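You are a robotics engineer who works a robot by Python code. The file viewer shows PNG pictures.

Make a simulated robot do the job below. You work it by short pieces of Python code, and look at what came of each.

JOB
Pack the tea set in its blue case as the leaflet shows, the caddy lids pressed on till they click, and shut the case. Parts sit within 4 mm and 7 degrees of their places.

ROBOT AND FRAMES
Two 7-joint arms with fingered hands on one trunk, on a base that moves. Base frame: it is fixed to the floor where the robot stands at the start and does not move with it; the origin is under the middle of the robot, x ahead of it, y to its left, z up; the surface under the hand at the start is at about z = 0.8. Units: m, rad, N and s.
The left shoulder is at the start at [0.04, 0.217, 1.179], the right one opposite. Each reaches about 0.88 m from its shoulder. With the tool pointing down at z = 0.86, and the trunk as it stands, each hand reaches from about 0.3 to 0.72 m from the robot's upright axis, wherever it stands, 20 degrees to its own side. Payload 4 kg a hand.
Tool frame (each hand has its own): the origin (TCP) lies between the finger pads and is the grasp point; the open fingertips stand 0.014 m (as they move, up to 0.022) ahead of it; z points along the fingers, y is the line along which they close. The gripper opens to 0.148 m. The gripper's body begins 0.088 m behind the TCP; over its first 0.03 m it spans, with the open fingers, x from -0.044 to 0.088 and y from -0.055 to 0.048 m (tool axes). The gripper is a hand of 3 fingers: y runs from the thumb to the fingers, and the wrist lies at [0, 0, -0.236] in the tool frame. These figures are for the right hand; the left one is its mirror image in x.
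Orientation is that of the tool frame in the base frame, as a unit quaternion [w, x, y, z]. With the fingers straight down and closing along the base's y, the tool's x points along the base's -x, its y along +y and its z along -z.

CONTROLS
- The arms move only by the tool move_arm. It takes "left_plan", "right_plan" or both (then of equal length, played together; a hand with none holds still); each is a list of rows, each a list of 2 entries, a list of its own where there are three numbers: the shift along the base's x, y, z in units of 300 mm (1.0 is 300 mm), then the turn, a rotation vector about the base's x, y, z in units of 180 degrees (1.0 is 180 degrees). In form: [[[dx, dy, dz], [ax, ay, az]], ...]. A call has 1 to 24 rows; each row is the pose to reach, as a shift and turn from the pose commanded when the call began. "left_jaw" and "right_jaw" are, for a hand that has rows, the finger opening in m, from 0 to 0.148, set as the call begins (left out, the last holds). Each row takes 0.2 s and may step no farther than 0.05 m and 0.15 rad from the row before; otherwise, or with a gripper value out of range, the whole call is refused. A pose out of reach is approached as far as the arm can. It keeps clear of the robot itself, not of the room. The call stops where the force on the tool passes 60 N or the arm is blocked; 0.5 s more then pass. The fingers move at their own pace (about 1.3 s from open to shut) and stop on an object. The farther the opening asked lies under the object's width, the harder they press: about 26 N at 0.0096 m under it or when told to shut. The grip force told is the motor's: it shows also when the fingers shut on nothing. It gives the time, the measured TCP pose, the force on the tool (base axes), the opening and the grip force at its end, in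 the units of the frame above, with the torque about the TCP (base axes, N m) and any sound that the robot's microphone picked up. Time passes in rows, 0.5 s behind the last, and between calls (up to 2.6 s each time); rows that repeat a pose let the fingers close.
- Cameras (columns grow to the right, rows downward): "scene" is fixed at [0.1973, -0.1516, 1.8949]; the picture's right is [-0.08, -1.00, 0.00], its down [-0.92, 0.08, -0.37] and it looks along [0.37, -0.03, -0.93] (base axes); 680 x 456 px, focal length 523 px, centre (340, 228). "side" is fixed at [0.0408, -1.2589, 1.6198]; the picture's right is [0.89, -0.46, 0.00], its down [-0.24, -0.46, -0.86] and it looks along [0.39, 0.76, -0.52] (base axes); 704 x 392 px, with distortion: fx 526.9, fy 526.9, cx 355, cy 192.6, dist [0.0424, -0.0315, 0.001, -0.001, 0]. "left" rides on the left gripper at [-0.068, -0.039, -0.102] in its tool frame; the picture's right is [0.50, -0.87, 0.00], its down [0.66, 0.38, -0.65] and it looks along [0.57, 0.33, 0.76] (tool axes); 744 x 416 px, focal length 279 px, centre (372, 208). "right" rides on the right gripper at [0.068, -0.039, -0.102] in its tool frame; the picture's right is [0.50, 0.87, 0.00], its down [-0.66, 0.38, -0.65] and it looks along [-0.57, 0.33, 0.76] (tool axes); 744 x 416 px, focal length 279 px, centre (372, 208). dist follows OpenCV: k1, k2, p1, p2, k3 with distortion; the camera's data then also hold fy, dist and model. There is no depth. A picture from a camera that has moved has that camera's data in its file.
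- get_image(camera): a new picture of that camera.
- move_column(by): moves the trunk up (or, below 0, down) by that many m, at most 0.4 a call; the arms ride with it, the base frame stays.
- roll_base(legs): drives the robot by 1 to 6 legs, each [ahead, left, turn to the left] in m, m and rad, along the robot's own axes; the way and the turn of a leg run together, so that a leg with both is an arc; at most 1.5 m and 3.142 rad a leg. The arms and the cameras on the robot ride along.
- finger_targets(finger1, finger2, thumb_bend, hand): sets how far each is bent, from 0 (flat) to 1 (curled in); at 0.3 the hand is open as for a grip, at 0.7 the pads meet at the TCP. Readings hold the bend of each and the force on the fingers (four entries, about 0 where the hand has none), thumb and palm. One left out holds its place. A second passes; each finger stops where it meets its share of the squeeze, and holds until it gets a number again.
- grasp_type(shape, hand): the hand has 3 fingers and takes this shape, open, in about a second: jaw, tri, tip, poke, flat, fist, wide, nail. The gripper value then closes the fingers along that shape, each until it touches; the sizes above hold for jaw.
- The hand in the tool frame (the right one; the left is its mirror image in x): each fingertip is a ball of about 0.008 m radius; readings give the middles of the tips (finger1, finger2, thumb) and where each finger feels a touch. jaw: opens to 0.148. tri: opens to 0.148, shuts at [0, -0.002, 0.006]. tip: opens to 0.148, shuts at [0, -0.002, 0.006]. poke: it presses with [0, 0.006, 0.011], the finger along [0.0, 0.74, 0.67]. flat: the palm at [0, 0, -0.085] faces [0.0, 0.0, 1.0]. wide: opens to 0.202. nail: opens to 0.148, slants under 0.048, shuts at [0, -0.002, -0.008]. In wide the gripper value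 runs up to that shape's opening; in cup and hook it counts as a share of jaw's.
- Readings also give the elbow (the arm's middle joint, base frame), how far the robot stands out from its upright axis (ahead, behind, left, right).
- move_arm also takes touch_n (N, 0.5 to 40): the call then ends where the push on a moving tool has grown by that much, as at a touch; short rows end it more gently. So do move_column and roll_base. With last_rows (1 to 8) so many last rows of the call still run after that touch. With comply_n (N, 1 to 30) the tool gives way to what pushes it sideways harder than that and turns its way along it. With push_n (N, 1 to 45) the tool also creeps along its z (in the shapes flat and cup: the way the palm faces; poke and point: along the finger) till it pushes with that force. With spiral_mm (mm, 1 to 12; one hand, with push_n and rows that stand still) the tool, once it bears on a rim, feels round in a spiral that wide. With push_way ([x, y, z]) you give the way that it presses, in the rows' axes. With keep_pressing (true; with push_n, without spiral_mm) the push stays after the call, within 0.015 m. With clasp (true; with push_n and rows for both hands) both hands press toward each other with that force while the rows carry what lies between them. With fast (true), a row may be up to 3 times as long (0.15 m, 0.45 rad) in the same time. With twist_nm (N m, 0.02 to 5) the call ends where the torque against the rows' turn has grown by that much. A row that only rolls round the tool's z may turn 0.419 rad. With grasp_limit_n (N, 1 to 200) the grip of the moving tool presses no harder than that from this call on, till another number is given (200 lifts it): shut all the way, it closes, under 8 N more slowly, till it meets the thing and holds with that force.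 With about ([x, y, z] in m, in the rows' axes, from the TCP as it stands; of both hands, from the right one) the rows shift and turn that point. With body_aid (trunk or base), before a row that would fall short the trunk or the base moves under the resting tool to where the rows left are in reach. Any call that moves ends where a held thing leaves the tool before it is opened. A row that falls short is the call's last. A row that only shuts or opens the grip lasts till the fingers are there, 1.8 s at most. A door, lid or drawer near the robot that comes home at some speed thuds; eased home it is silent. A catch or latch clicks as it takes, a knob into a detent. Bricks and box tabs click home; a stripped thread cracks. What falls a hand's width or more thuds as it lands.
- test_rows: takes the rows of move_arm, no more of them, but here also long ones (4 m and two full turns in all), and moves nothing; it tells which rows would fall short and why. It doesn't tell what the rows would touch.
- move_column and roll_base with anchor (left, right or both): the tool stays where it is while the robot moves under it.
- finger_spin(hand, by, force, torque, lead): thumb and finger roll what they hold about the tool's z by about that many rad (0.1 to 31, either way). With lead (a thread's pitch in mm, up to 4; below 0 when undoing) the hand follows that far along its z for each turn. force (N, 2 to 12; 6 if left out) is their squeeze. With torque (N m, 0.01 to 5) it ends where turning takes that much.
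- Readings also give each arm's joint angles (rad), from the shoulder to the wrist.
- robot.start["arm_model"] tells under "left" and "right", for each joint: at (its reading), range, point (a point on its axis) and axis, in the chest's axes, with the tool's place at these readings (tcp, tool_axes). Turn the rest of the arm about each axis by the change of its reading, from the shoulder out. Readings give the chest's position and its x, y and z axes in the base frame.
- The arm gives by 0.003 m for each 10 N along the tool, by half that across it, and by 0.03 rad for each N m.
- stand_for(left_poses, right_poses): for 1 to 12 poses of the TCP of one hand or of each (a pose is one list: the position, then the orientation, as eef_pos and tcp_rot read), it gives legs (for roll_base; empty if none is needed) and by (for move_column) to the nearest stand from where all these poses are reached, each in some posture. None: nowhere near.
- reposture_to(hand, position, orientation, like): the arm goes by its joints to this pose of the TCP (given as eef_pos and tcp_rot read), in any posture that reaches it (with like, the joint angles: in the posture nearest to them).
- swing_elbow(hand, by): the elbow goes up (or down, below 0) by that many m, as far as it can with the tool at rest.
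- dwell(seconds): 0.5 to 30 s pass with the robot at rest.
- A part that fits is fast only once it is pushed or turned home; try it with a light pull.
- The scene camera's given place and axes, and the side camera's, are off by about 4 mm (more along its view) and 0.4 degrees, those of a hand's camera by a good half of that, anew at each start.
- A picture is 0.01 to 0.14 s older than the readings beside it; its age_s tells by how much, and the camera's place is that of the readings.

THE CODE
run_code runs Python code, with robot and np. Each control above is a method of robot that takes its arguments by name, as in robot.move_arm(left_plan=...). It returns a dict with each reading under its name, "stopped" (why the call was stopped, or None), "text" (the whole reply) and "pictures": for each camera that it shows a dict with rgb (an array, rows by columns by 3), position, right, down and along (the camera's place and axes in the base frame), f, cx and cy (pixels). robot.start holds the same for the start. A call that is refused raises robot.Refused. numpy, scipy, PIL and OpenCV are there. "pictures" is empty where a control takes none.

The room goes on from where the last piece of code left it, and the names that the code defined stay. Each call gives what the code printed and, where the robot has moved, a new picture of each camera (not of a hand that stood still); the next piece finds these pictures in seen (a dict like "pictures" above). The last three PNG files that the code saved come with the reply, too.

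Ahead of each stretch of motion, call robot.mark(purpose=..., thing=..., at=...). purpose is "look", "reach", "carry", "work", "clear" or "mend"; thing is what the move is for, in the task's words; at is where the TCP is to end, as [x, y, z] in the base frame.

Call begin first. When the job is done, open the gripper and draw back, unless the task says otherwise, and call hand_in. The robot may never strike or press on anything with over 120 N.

Request:
begin()

```text
The code runs in /workdir/runs/start0.
time_s: 0.0
left_eef_pos: [0.5175, 0.0316, 1.1192]
left_tcp_rot: [-0.001, 0.0, 1.0, 0.0]
left_wrist_force: [0.1, 0.3, 0.2]
left_moment: [0.02, -0.01, 0.02]
left_finger_gap: 0.1479
left_grasp_force: 0.1
left_shape: jaw
left_bend: [0.3, 0.3, 0.3]
left_finger forces: [0.0, 0.0, 0.0, 0.1, 0.1, 0.0]
left_fingertips: [[-0.071, 0.0415, 0.0059], [0.0711, 0.0407, 0.0062], [-0.0004, -0.0822, 0.006]]
left_joint angles: [1.972, 0.236, -1.639, 1.375, -1.888, 2.056, -1.117]
left_elbow: [0.3751, 0.2745, 1.3187]
right_eef_pos: [0.3918, -0.3453, 1.1359]
right_tcp_rot: [0.0, 0.0, 1.0, 0.0]
right_wrist_force: [0.4, -0.2, 0.1]
right_moment: [0.0, 0.02, 0.03]
right_finger_gap: 0.1478
right_grasp_force: 0.1
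right_shape: jaw
right_bend: [0.3, 0.3, 0.3]
right_finger forces: [0.0, 0.1, 0.1, 0.1, 0.0, 0.1]
right_fingertips: [[0.0714, 0.0413, 0.0059], [-0.0709, 0.0406, 0.0059], [0.0001, -0.0821, 0.0063]]
right_joint angles: [-0.286, 2.344, 0.396, 1.946, -1.339, 1.578, 1.663]
right_elbow: [0.1418, -0.47, 1.4277]
trunk travel left (down, up): [-0.35, 0.156]
robot x, y, heading: [-0.004, -0.0002, 0.0]
stands out: [0.613, 0.276, 0.338, 0.553]
chest position: [0.0048, -0.0015, 1.1789]
chest axes: [[1.0, 0.0, -0.0041], [0.0, 1.0, 0.0013], [0.0041, -0.0013, 1.0]]
at 0 s; pictures: scene, right, left, side
```

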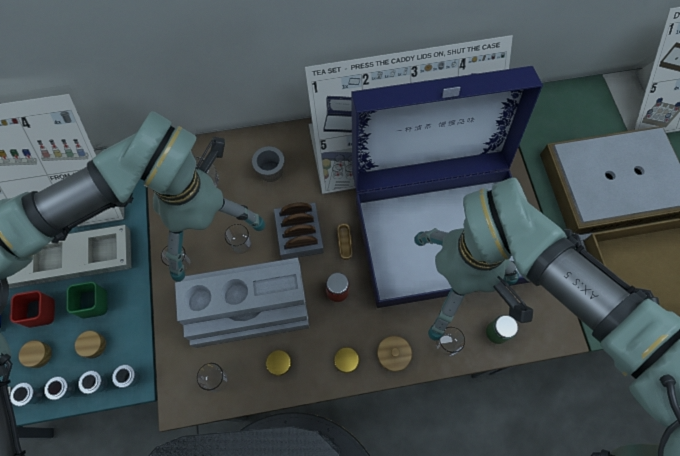

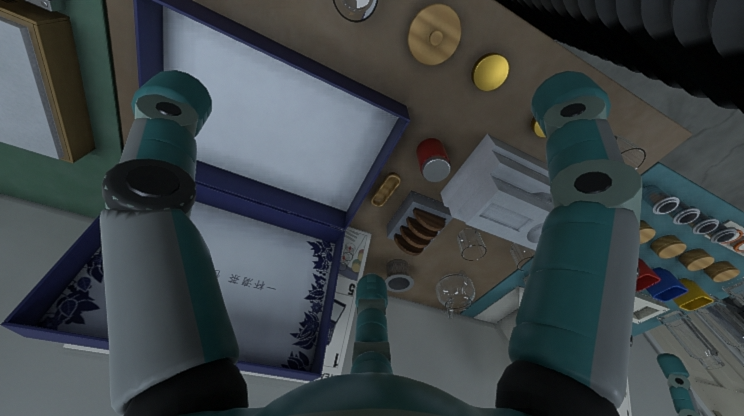

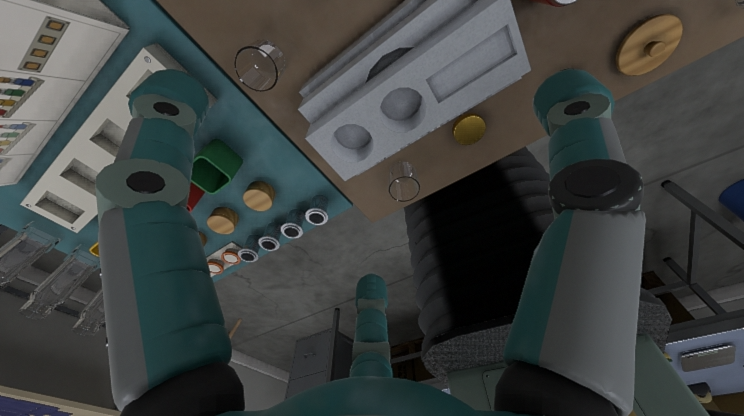

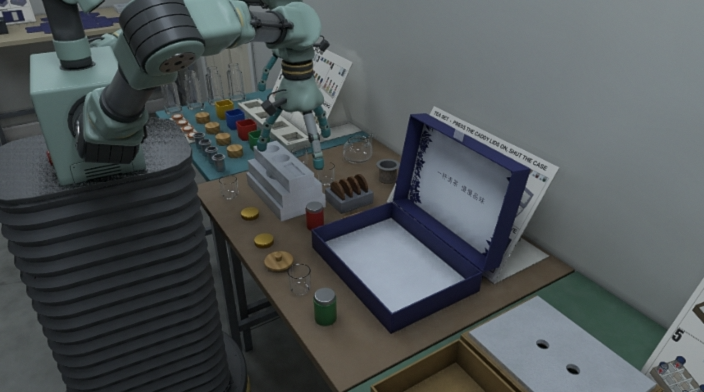

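```python
from PIL import Image
import cv2, json, os
print(robot.start.keys())
P=robot.start['pictures']
for k,v in P.items():
    print(k,{a:(b if a!='rgb' else b.shape) for a,b in v.items()})
def save(img,name,box=None,s=3):
    im=Image.fromarray(np.asarray(img).astype(np.uint8))
    if box: im=im.crop(box)
    im=im.resize((int(im.width*s),int(im.height*s)),Image.BICUBIC)
    im.save(name)
save(P['scene']['rgb'],'a.png',(290,20,560,220),5)
save(P['scene']['rgb'],'b.png',(140,120,420,420),4)
save(P['side']['rgb'],'c.png',(180,80,600,392),3)
print(robot.start['arm_model'])
print(os.getcwd())
```

```text
dict_keys(['stopped', 'text', 'time_s', 'left_eef_pos', 'left_tcp_rot', 'left_wrist_force', 'left_moment', 'left_finger_gap', 'left_grasp_force', 'left_shape', 'left_bend', 'left_finger forces', 'left_fingertips', 'left_joint angles', 'left_elbow', 'right_eef_pos', 'right_tcp_rot', 'right_wrist_force', 'right_moment', 'right_finger_gap', 'right_grasp_force', 'right_shape', 'right_bend', 'right_finger forces', 'right_fingertips', 'right_joint angles', 'right_elbow', 'trunk travel left (down, up)', 'robot x, y, heading', 'stands out', 'chest position', 'chest axes', 'pictures', 'arm_model'])
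scene {'position': array([ 0.1973, -0.1516,  1.8949]), 'right': array([-0.0819, -0.9966,  0.    ]), 'down': array([-0.9244,  0.076 , -0.3738]), 'along': array([ 0.3725, -0.0306, -0.9275]), 'f': 523.1, 'cx': 340.0, 'cy': 228.0, 'age_s': 0.077, 'rgb': (456, 680, 3)}
right {'position': array([ 0.3245, -0.3845,  1.2396]), 'right': array([-0.4988,  0.8667,  0.0015]), 'down': array([0.6554, 0.376 , 0.655 ]), 'along': array([ 0.5672,  0.3277, -0.7555]), 'f': 279.2, 'cx': 372.0, 'cy': 208.0, 'age_s': 0.032, 'rgb': (416, 744, 3)}
left {'position': array([ 0.5857, -0.009 ,  1.219 ]), 'right': array([-0.4987, -0.8668, -0.    ]), 'down': array([-0.6548,  0.3767,  0.6553]), 'along': array([-0.5679,  0.3268, -0.7554]), 'f': 279.2, 'cx': 372.0, 'cy': 208.0, 'age_s': 0.034, 'rgb': (416, 744, 3)}
side {'position': array([ 0.0408, -1.2589,  1.6198]), 'right': array([ 0.8895, -0.457 ,  0.    ]), 'down': array([-0.2368, -0.4608, -0.8553]), 'along': array([ 0.3909,  0.7608, -0.5181]), 'f': 526.9, 'cx': 355.0, 'cy': 192.6, 'fy': 526.9, 'dist': array([ 0.0424, -0.0315,  0.001 , -0.001 ,  0.    ]), 'model': 'radial', 'age_s': 0.124, 'rgb': (392, 704, 3)}
{'left': {'at': [1.9717, 0.23562, -1.63852, 1.3748, -1.88845, 2.05652, -1.11753], 'range': [[-1.15192, 2.96706], [-0.40143, 2.56563], [-2.56563, 2.56563], [0.03491, 2.51327], [-2.86234, 2.86234], [-2.86234, 2.86234], [-3.00197, 3.00197]], 'point': [[0.0351, 0.148, 0.0008], [0.0351, 0.2181, 0.0007], [0.1331, 0.2438, 0.0426], [0.3688, 0.2744, 0.1415], [0.4302, 0.2064, 0.1619], [0.5076, 0.0353, 0.1817], [0.508, 0.0352, 0.1267]], 'axis': [[0.0, -1.0, 0.0013], [-0.3941, 0.0012, 0.9191], [-0.8937, -0.2339, -0.3829], [0.3787, 0.0645, -0.9233], [-0.4101, 0.906, -0.1049], [0.375, 0.7798, 0.5012], [-0.0073, 0.0021, 1.0]], 'slides': [False, False, False,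 False, False, False, False], 'tcp': [0.5093, 0.0348, -0.054], 'tool_axes': [[-1.0, -0.0007, -0.0073], [-0.0007, 1.0, -0.0021], [0.0073, -0.0021, -1.0]]}, 'right': {'at': [-0.28658, 2.34415, 0.39689, 1.94604, -1.33919, 1.57743, 1.6626], 'range': [[-1.15192, 2.96706], [-0.40143, 2.56563], [-2.56563, 2.56563], [0.03491, 2.51327], [-2.86234, 2.86234], [-2.86234, 2.86234], [-3.00197, 3.00197]], 'point': [[0.0351, -0.1448, 0.0012], [0.0351, -0.215, 0.0013], [0.0565, -0.2933, 0.0749], [0.1352, -0.4679, 0.2469], [0.2245, -0.4393, 0.2445], [0.3803, -0.3424, 0.1995], [0.3807, -0.3424, 0.1445]], 'axis': [[0.0, -1.0, 0.0013], [-0.9604, 0.0004, 0.2788], [0.1947, -0.7147, 0.6718], [-0.1873, 0.6452, 0.7407], [0.8244, 0.5132, -0.2386], [-0.075, 0.8619, -0.5015], [0.0084, -0.0007, -1.0]], 'slides': [False, False, False, False, False, False, False], 'tcp': [0.3822, -0.3425, -0.0362], 'tool_axes': [[-1.0, 0.0002, -0.0084], [0.0002, 1.0, -0.0007], [0.0084, -0.0007, -1.0]]}}
/workdir/runs/start0
at 0 s; pictures: a.png, b.png, c.png
```

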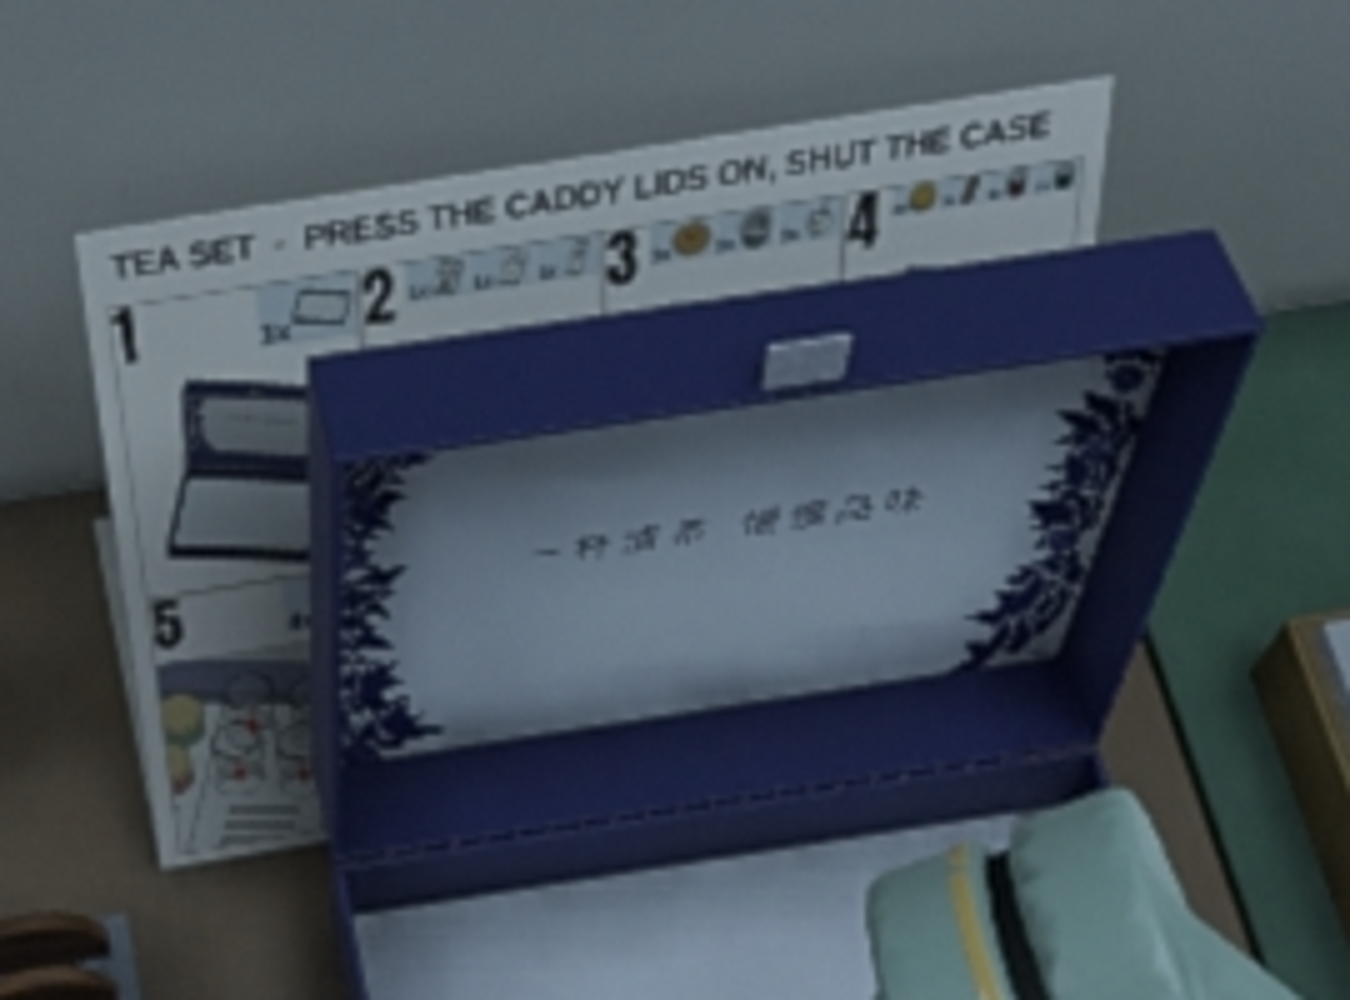

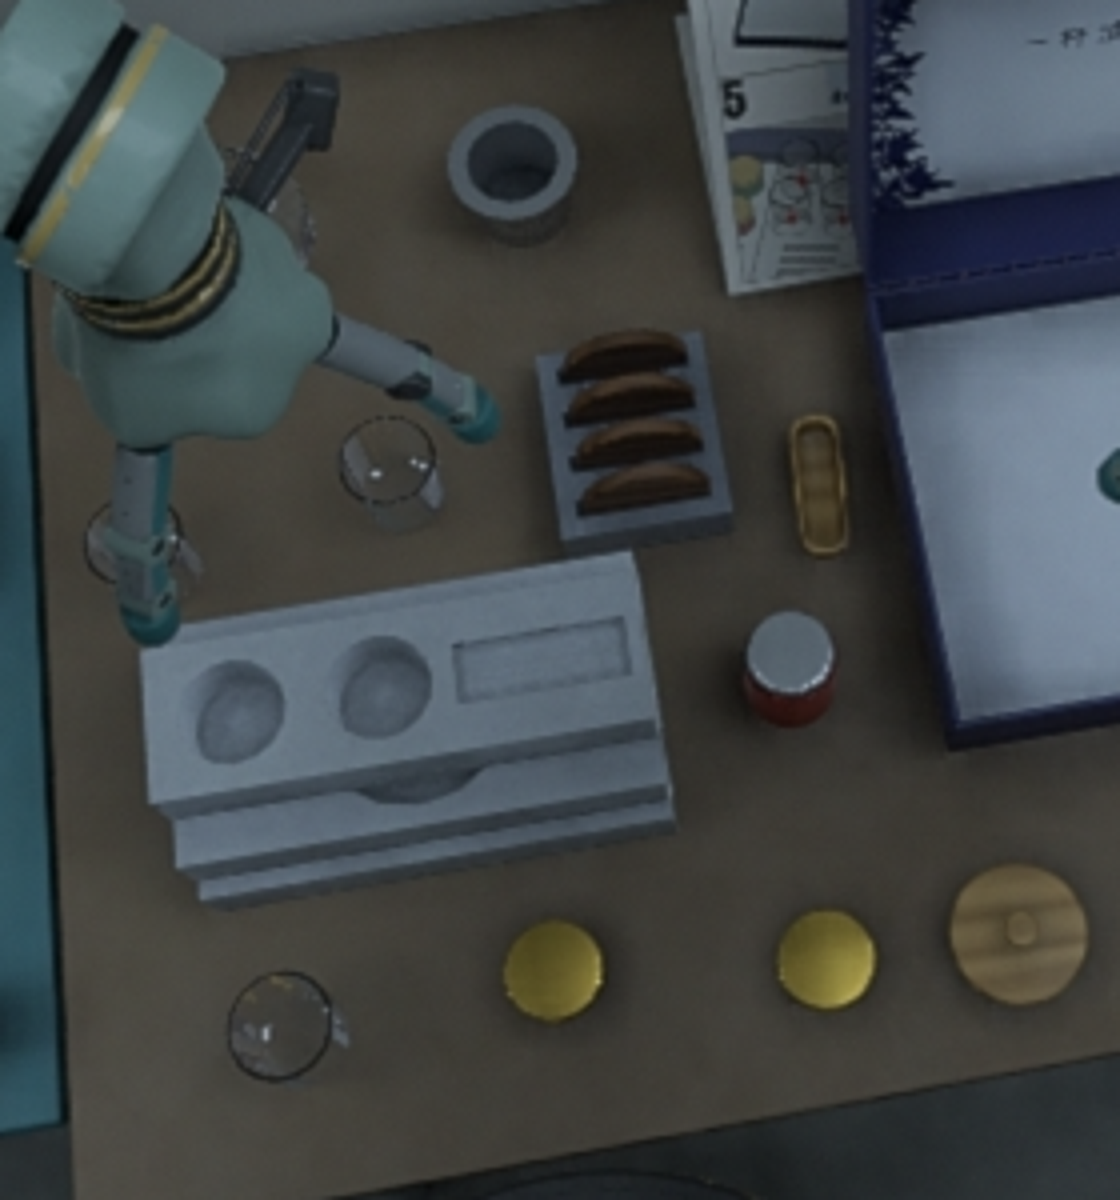

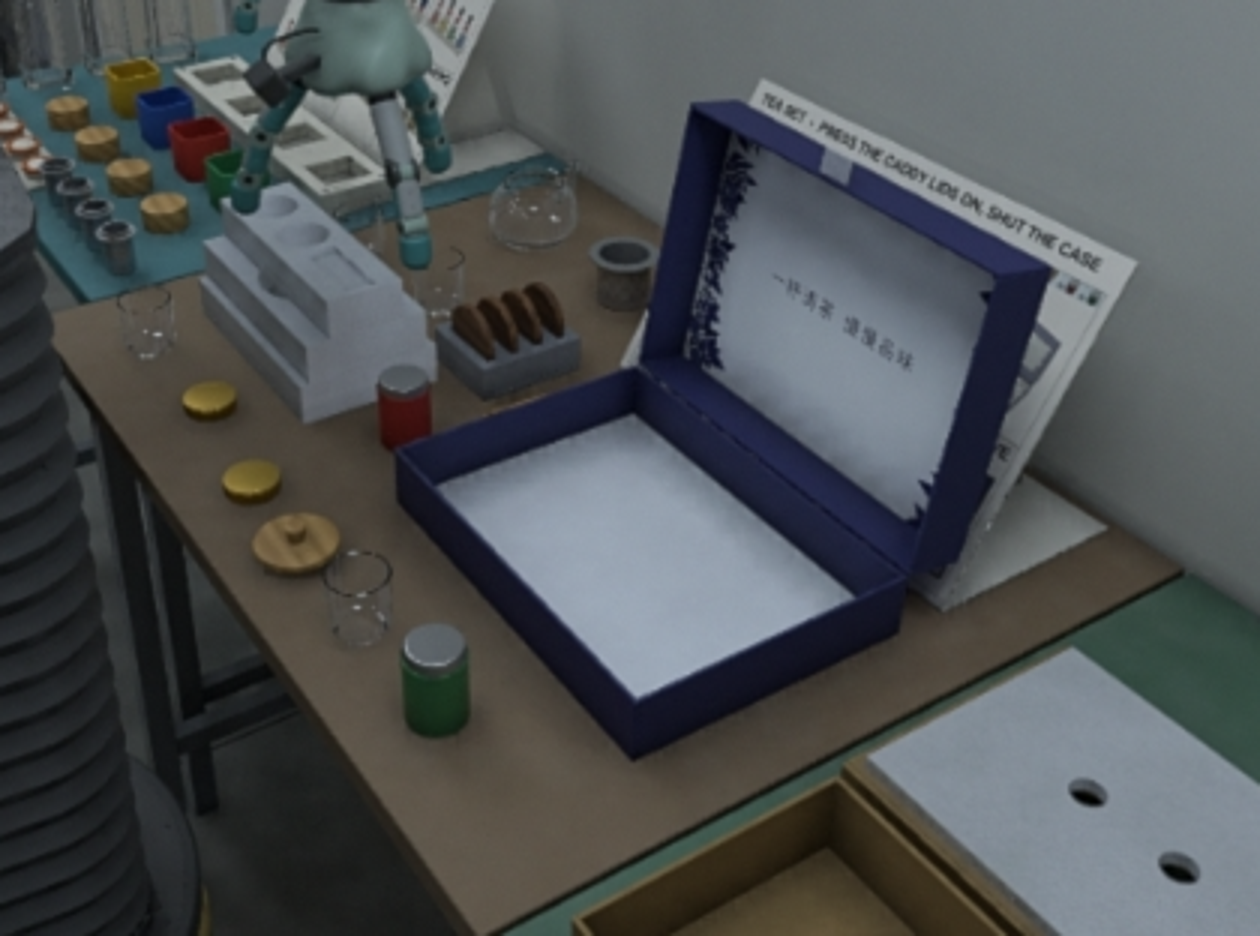

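```python
def camR(c): return np.stack([c['right'],c['down'],c['along']],1)
def ray(c,u,v):
    if c.get('dist') is not None:
        K=np.array([[c['f'],0,c['cx']],[0,c['fy'],c['cy']],[0,0,1]])
        p=cv2.undistortPoints(np.array([[[u,v]]],float),K,np.array(c['dist']))[0,0]
    else: p=np.array([(u-c['cx'])/c['f'],(v-c['cy'])/c['f']])
    d=camR(c)@np.array([p[0],p[1],1.]); return np.array(c['position']),d/np.linalg.norm(d)
def proj(c,X):
    X=np.atleast_2d(np.array(X,float)); q=(X-c['position'])@camR(c)
    x=q[:,0]/q[:,2]; y=q[:,1]/q[:,2]
    if c.get('dist') is not None:
        k1,k2,p1,p2,k3=c['dist']; r2=x*x+y*y; f=1+k1*r2+k2*r2*r2+k3*r2**3
        x,y=x*f+2*p1*x*y+p2*(r2+2*x*x), y*f+p1*(r2+2*y*y)+2*p2*x*y
    return np.stack([c['cx']+c['f']*x,c['cy']+c.get('fy',c['f'])*y],1)
def onz(c,u,v,z):
    o,d=ray(c,u,v); return o+d*(z-o[2])/d[2]
def tri(*obs):
    A=np.zeros((3,3)); b=np.zeros(3)
    for c,u,v in obs:
        o,d=ray(c,u,v); M=np.eye(3)-np.outer(d,d); A+=M; b+=M@o
    X=np.linalg.solve(A,b)
    return X,[np.round(proj(c,X)[0]-[u,v],1) for c,u,v in obs]
np.set_printoptions(precision=4,suppress=True,linewidth=150)
S0=P['scene'];D0=P['side'];R0=P['right'];L0=P['left']
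def A(u,v): return (S0,290+u/5-.5,20+v/5-.5)
def B(u,v): return (S0,140+u/4-.5,120+v/4-.5)
def C(u,v): return (D0,180+u/3-.5,80+v/3-.5)
pts={'leafTL':(A(76,235),C(762,78)),'leafTR':(A(1113,75),C(1137,261)),
'lidTLback':(A(308,358),C(742,100)),'lidTLfront':(A(335,461),C(692,103)),
'lidTRback':(A(1213,230),C(1050,266)),'lidTRfront':(A(1262,328),C(1004,277)),
'hingeL':(A(333,862),C(640,364)),'hingeR':(A(1100,748),C(908,575)),
'caseFLtop':(B(951,728),C(396,452)),
'insTopFR':(B(655,722),C(327,303)),'insTopBR':(B(631,551),C(378,283)),'insTopFL':(B(147,801),C(222,200)),
'insBotFR':(B(676,830),C(304,421)),'red':(B(790,652),C(404,379)),'gold1':(B(554,968),C(209,397)),'gold2':(B(827,957),C(252,477)),'knob':(B(1021,927),C(295,523)),
'inf':(B(512,162),C(623,255)),'cup1':(B(280,1025),C(146,298))}
for k,v in pts.items(): print(k,*tri(*v))
save(R0['rgb'],'a.png',(300,100,620,340),4)
save(L0['rgb'],'b.png',(220,0,620,230),3.5)
```

```text
leafTL [ 0.8648 -0.1373  1.0719] [array([-0.3,  2.1]), array([ 1.2, -0.9])]
leafTR [ 0.9102 -0.553   1.0696] [array([-0.8,  2.5]), array([ 1.8, -1.4])]
lidTLback [ 0.7845 -0.2198  1.0953] [array([-0.3,  1.5]), array([ 0.9, -0.6])]
lidTLfront [ 0.7315 -0.2244  1.1049] [array([-0.4,  2. ]), array([ 1.2, -0.8])]
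lidTRback [ 0.8122 -0.563   1.0947] [array([-0.9,  2.7]), array([ 2. , -1.5])]
lidTRfront [ 0.7638 -0.5689  1.1004] [array([-0.7,  2.2]), array([ 1.7, -1.2])]
hingeL [ 0.6907 -0.2269  0.86  ] [array([-0.3,  1.9]), array([ 1.3, -0.7])]
hingeR [ 0.7177 -0.5724  0.8605] [array([-0.5,  2.2]), array([ 1.9, -1.1])]
caseFLtop [ 0.4434 -0.247   0.8551] [array([-0.3,  2.5]), array([ 1.9, -0.7])]
insTopFR [ 0.4419 -0.1014  0.9243] [array([-0.3,  2.3]), array([ 1.5, -0.5])]
insTopBR [ 0.5098 -0.0925  0.9304] [array([-1.1, 10.2]), array([ 6.7, -3. ])]
insTopFL [0.4232 0.1367 0.9251] [array([-0.4,  2.5]), array([ 1.5, -0.4])]
insBotFR [ 0.4122 -0.1031  0.8091] [array([-0.3,  2.6]), array([ 1.9, -0.6])]
red [ 0.4852 -0.1686  0.8707] [array([-0.3,  2.6]), array([ 1.8, -0.7])]
gold1 [ 0.3452 -0.0381  0.8175] [array([-0.3,  3.2]), array([ 2.2, -0.6])]
gold2 [ 0.3397 -0.1754  0.8175] [array([-0.2,  3. ]), array([ 2.3, -0.7])]
knob [ 0.3442 -0.2728  0.8337] [array([-0.2,  3. ]), array([ 2.4, -0.8])]
inf [ 0.7856 -0.0355  0.8584] [array([-0.3,  2.4]), array([ 1.5, -0.9])]
cup1 [0.3251 0.0881 0.8631] [array([-0.3,  2.2]), array([ 1.4, -0.3])]
at 0 s; pictures: a.png, b.png
```

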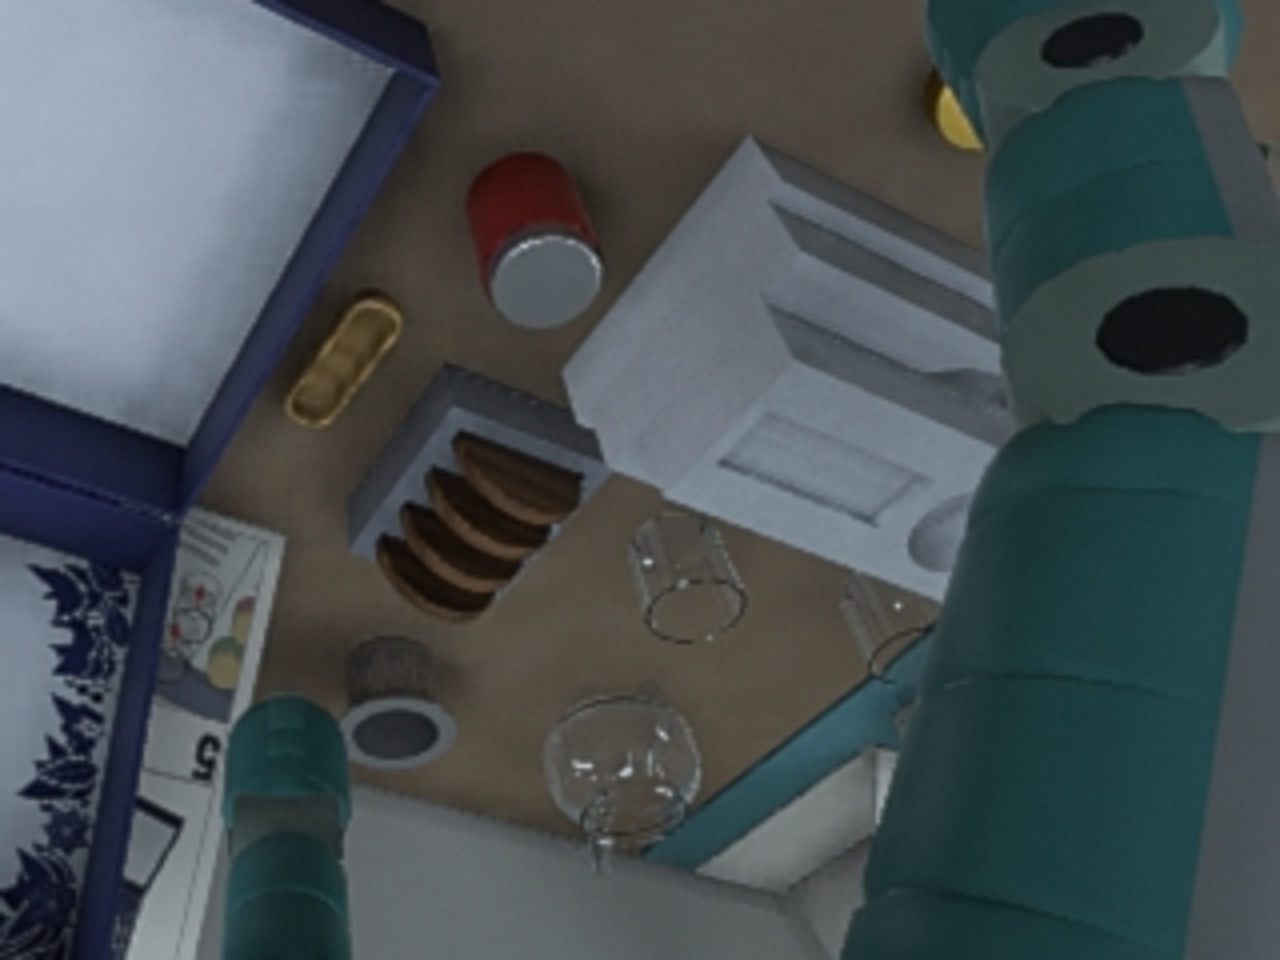

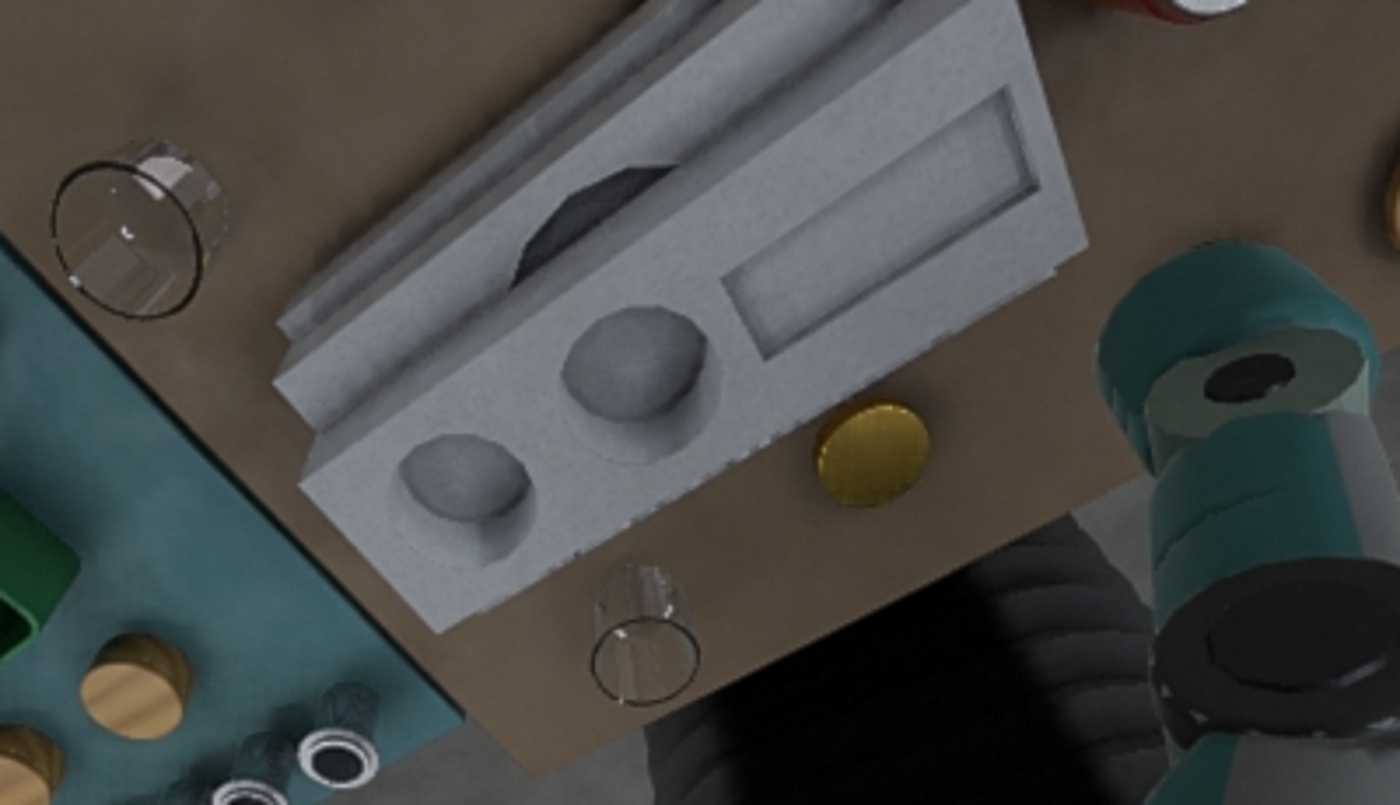

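```python
def avg(cam,n=8):
    L=[]
    for i in range(n):
        r=robot.get_image(camera=cam); c=r['pictures'][cam] if 'pictures' in r else r
        L.append(c['rgb'].astype(float))
    c=dict(c); c['rgb']=np.mean(L,0); 
    return c
r=robot.get_image(camera='scene'); print(r.keys(), r.get('text'))
S0a=avg('scene'); D0a=avg('side'); R0a=avg('right'); L0a=avg('left')
def enh(img,g=0.7,gain=1.25): return np.clip(255*gain*(np.asarray(img,float)/255)**g,0,255)
save(enh(S0a['rgb']),'a.png',None,2.2)
save(enh(D0a['rgb']),'b.png',None,2.2)
save(enh(L0a['rgb']),'c.png',None,2.0)
```

```text
dict_keys(['stopped', 'text', 'taken', 'pictures']) taken
at 0 s; pictures: a.png, b.png, c.png
```

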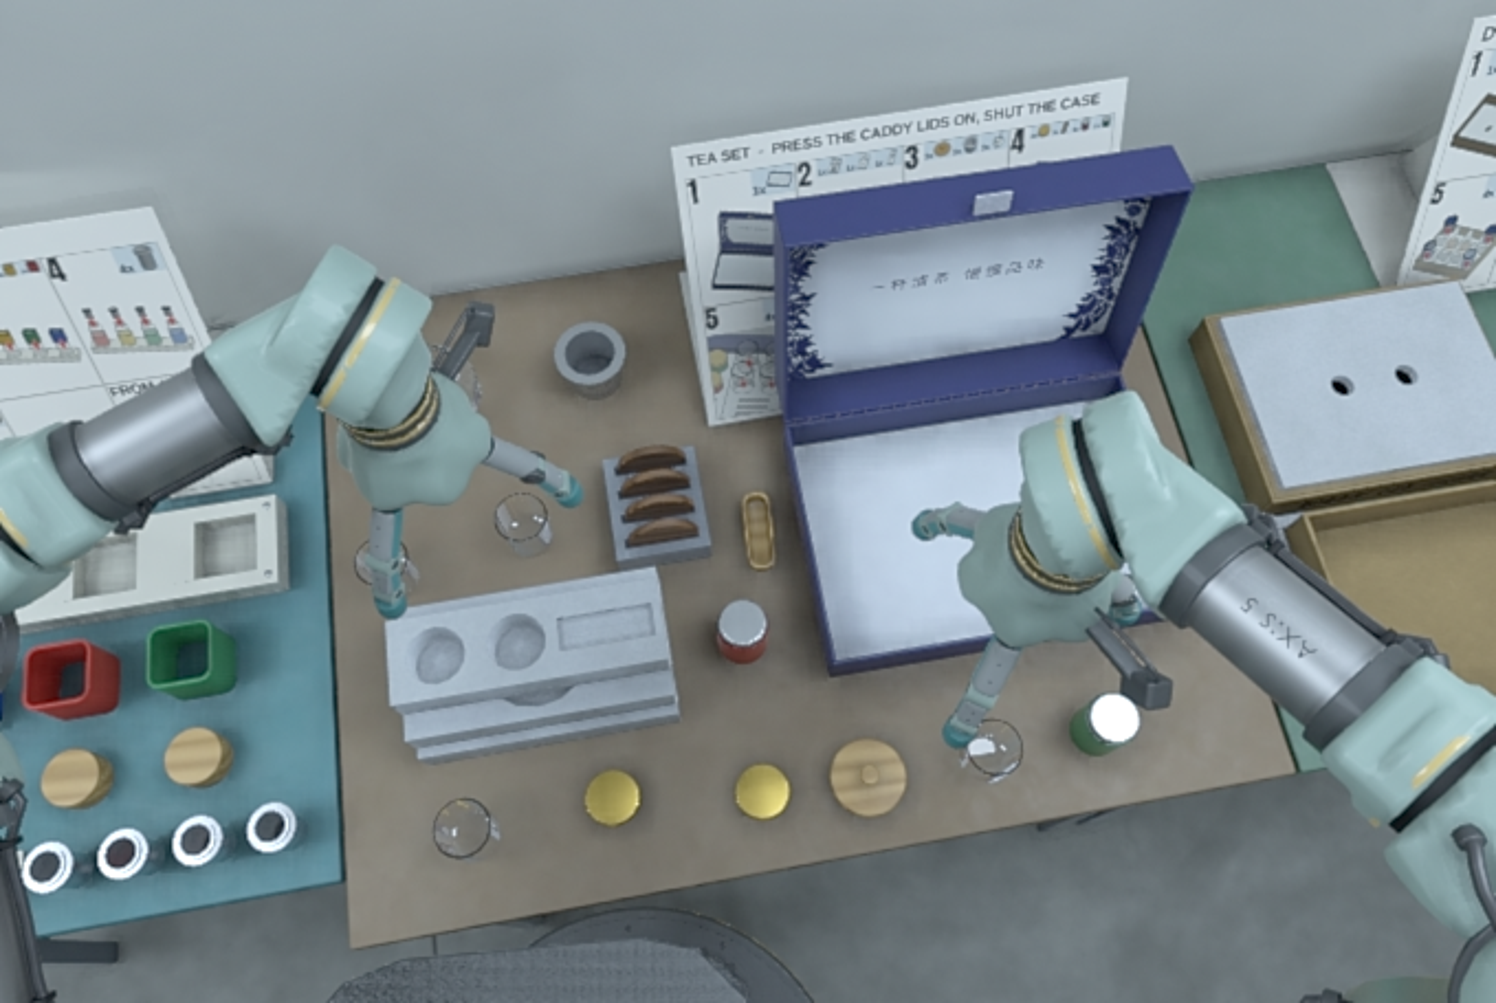

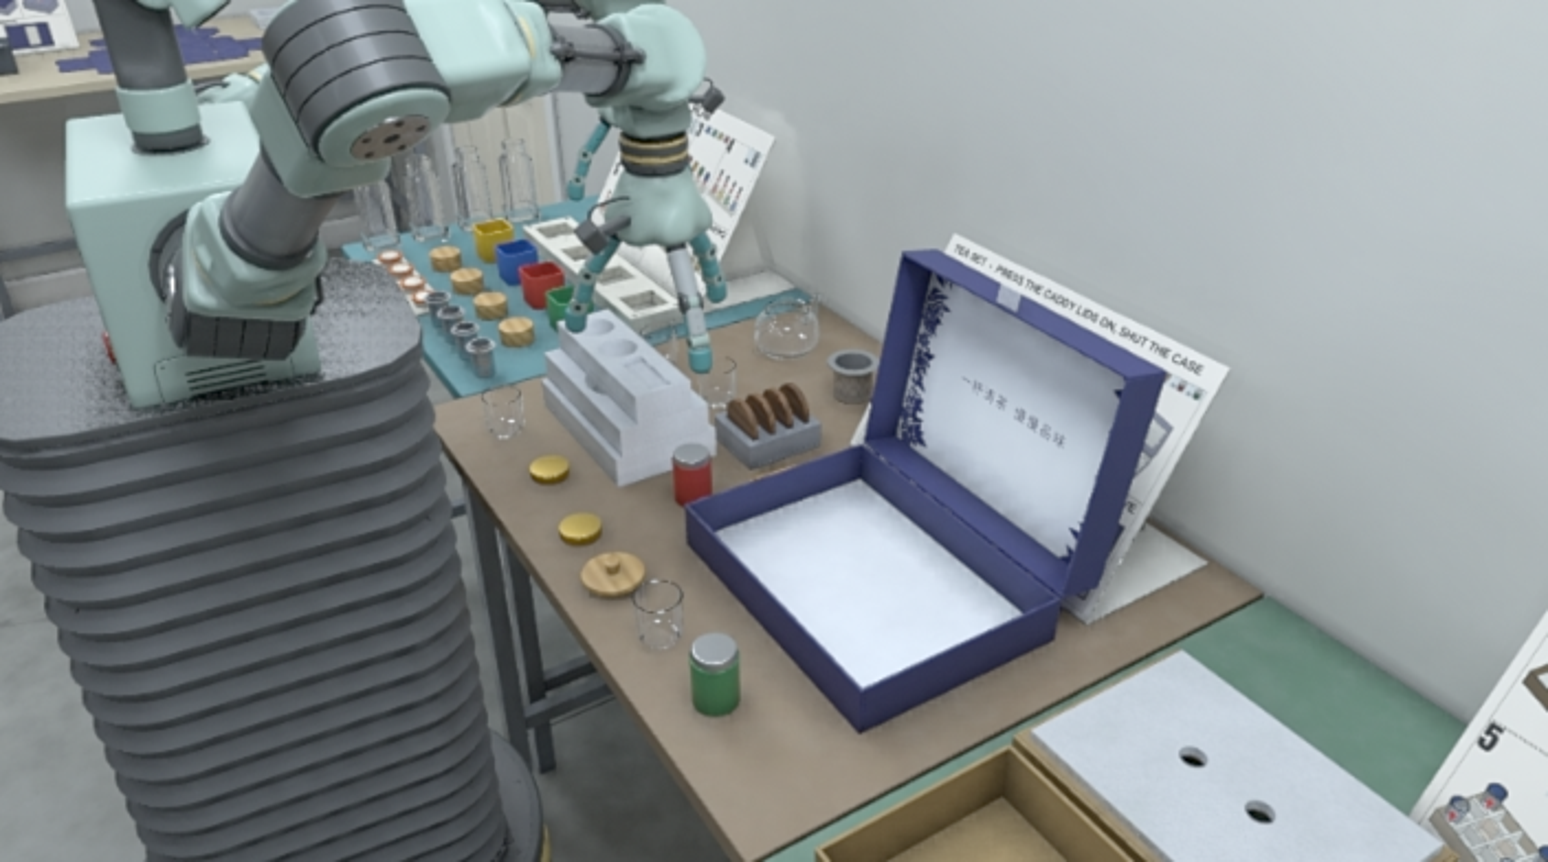

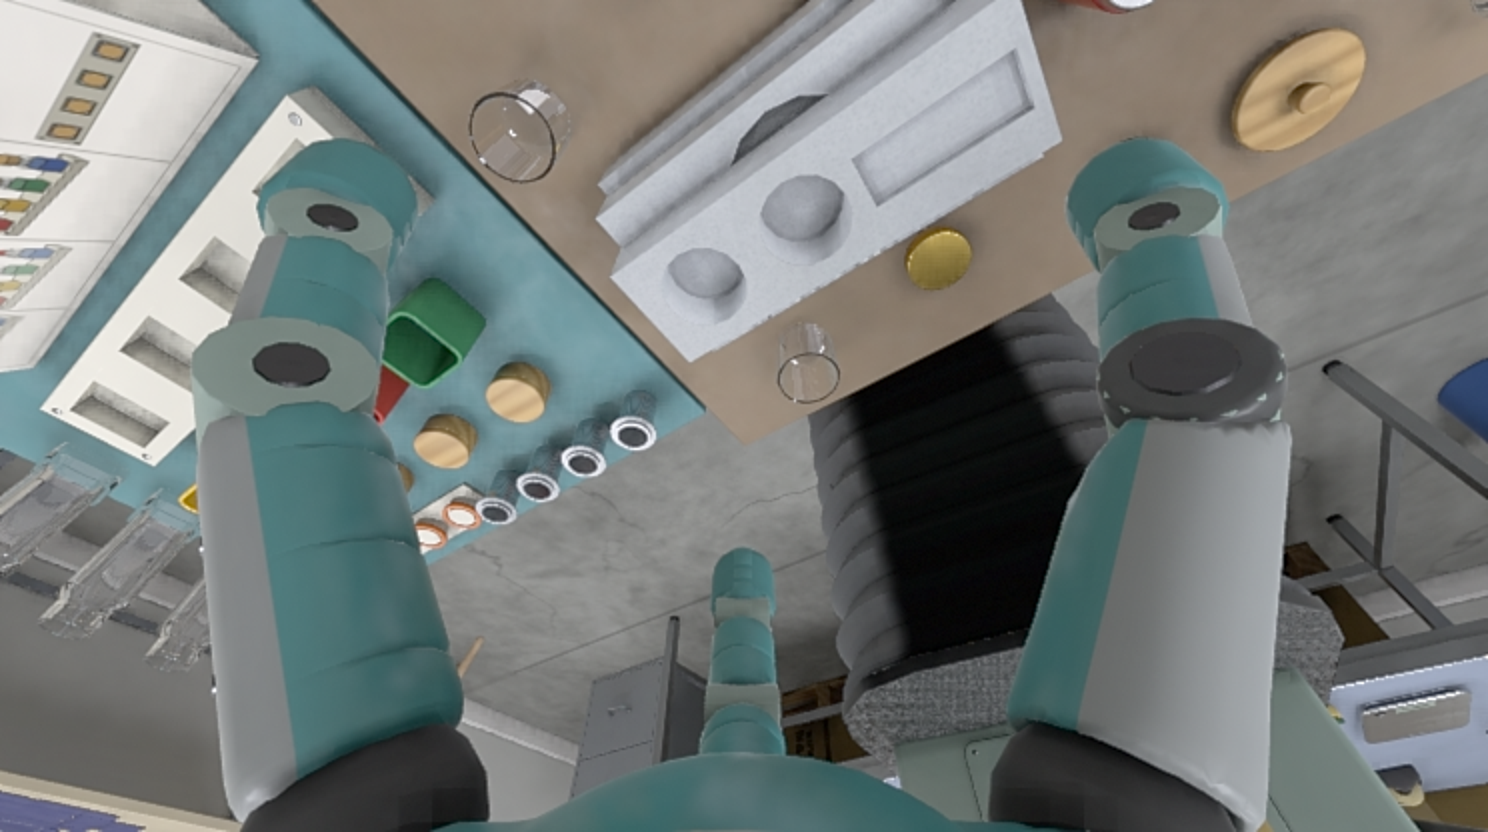

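```python
def s22(u,v): return (u/2.2-.5,v/2.2-.5)
for nm,uv in {'tabFL':(350,948),'tabFR':(1300,772),'tabBL':(430,297),'tabB2':(678,260),'leafBL':(708,425),'caseFLbot':(833,674),'greenFL':(1303,770),'blueFR':(342,880)}.items():
    print(nm,onz(S0,*s22(*uv),0.80))
for nm,uv in {'tabFR':(755,860),'tabBR':(1264,594),'tabFL':(434,404),'leafBR':(1087,622),'caseFRbot':(863,726),'caseBRbot':(1055,637),'pot':(786,345)}.items():
    print(nm,onz(D0,*s22(*uv),0.80))
print('col top')
for uv in [(330,1000),(355,978),(400,958),(550,948),(655,941),(700,947),(745,1000)]:
    print(uv,[onz(S0,*s22(*uv),z)[:2] for z in (1.0,1.05,1.1)])
for uv in [(0,440),(100,428),(250,398),(370,368),(412,345),(421,315),(400,288),(345,258)]:
    print(uv,[onz(D0,*s22(*uv),z)[:2] for z in (1.0,1.05,1.1)])
print('base', [onz(S0,*s22(*uv),0.25)[:2] for uv in [(535,943),(650,908),(750,935),(812,1000)]])
print('leg',onz(D0,*s22(545,770),0.0),onz(S0,*s22(1042,826),0.0))
print(tri((S0,*s22(458,390)),(D0,*s22(786,325)),(R0,300+620/4,100+765/4)))
save(enh(R0a['rgb']),'a.png',(410,250,500,330),12)
save(enh(D0a['rgb']),'b.png',(320,115,420,200),12)
save(enh(S0a['rgb']),'c.png',(305,130,365,200),16)
```

```text
tabFL [0.2414 0.2001 0.8   ]
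tabFR [ 0.3235 -0.6801  0.8   ]
tabBL [0.9102 0.1437 0.8   ]
tabB2 [ 0.9359 -0.1323  0.8   ]
leafBL [ 0.7286 -0.1518  0.8   ]
caseFLbot [ 0.4523 -0.254   0.8   ]
greenFL [ 0.3251 -0.6834  0.8   ]
blueFR [0.2999 0.2101 0.8   ]
tabFR [ 0.317  -0.6718  0.8   ]
tabBR [ 0.9656 -0.6137  0.8   ]
tabFL [0.2515 0.2181 0.8   ]
leafBR [ 0.7629 -0.5628  0.8   ]
caseFRbot [ 0.4748 -0.5831  0.8   ]
caseBRbot [ 0.7176 -0.5662  0.8   ]
pot [0.7731 0.1532 0.8   ]
col top
(330, 1000) [array([0.1997, 0.1485]), array([0.1995, 0.1317]), array([0.1994, 0.1149])]
(355, 978) [array([0.2128, 0.1314]), array([0.212 , 0.1155]), array([0.2111, 0.0997])]
(400, 958) [array([0.2236, 0.0995]), array([0.2221, 0.0855]), array([0.2207, 0.0715])]
(550, 948) [array([ 0.2215, -0.0087]), array([ 0.2201, -0.0167]), array([ 0.2188, -0.0247])]
(655, 941) [array([ 0.22  , -0.0848]), array([ 0.2187, -0.0886]), array([ 0.2175, -0.0923])]
(700, 947) [array([ 0.2133, -0.1171]), array([ 0.2124, -0.1191]), array([ 0.2115, -0.121 ])]
(745, 1000) [array([ 0.1754, -0.1468]), array([ 0.1766, -0.1471]), array([ 0.1778, -0.1474])]
(0, 440) [array([-0.1978, -0.0177]), array([-0.1786, -0.1178]), array([-0.1593, -0.2179])]
(100, 428) [array([-0.1101, -0.0371]), array([-0.0979, -0.1357]), array([-0.0857, -0.2343])]
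(250, 398) [array([ 0.0304, -0.0407]), array([ 0.0312, -0.1389]), array([ 0.0321, -0.2372])]
(370, 368) [array([ 0.1554, -0.0294]), array([ 0.1462, -0.1286]), array([ 0.1369, -0.2278])]
(412, 345) [array([0.2089, 0.0061]), array([ 0.1953, -0.0959]), array([ 0.1817, -0.198 ])]
(421, 315) [array([0.2357, 0.0817]), array([ 0.22  , -0.0264]), array([ 0.2042, -0.1346])]
(400, 288) [array([0.2295, 0.1732]), array([0.2143, 0.0577]), array([ 0.1991, -0.0579])]
(345, 258) [array([0.1844, 0.3043]), array([0.1728, 0.1782]), array([0.1612, 0.0521])]
base [array([0.2496, 0.131 ]), array([ 0.2812, -0.0243]), array([ 0.2361, -0.156 ]), array([ 0.1498, -0.2305])]
leg [0.335  0.2478 0.    ] [ 0.3661 -0.6341  0.    ]
(array([0.7499, 0.0973, 0.8608]), [array([-0.2,  3.6]), array([1.6, 0.9]), array([0.4, 3.1])])
at 0 s; pictures: a.png, b.png, c.png
```

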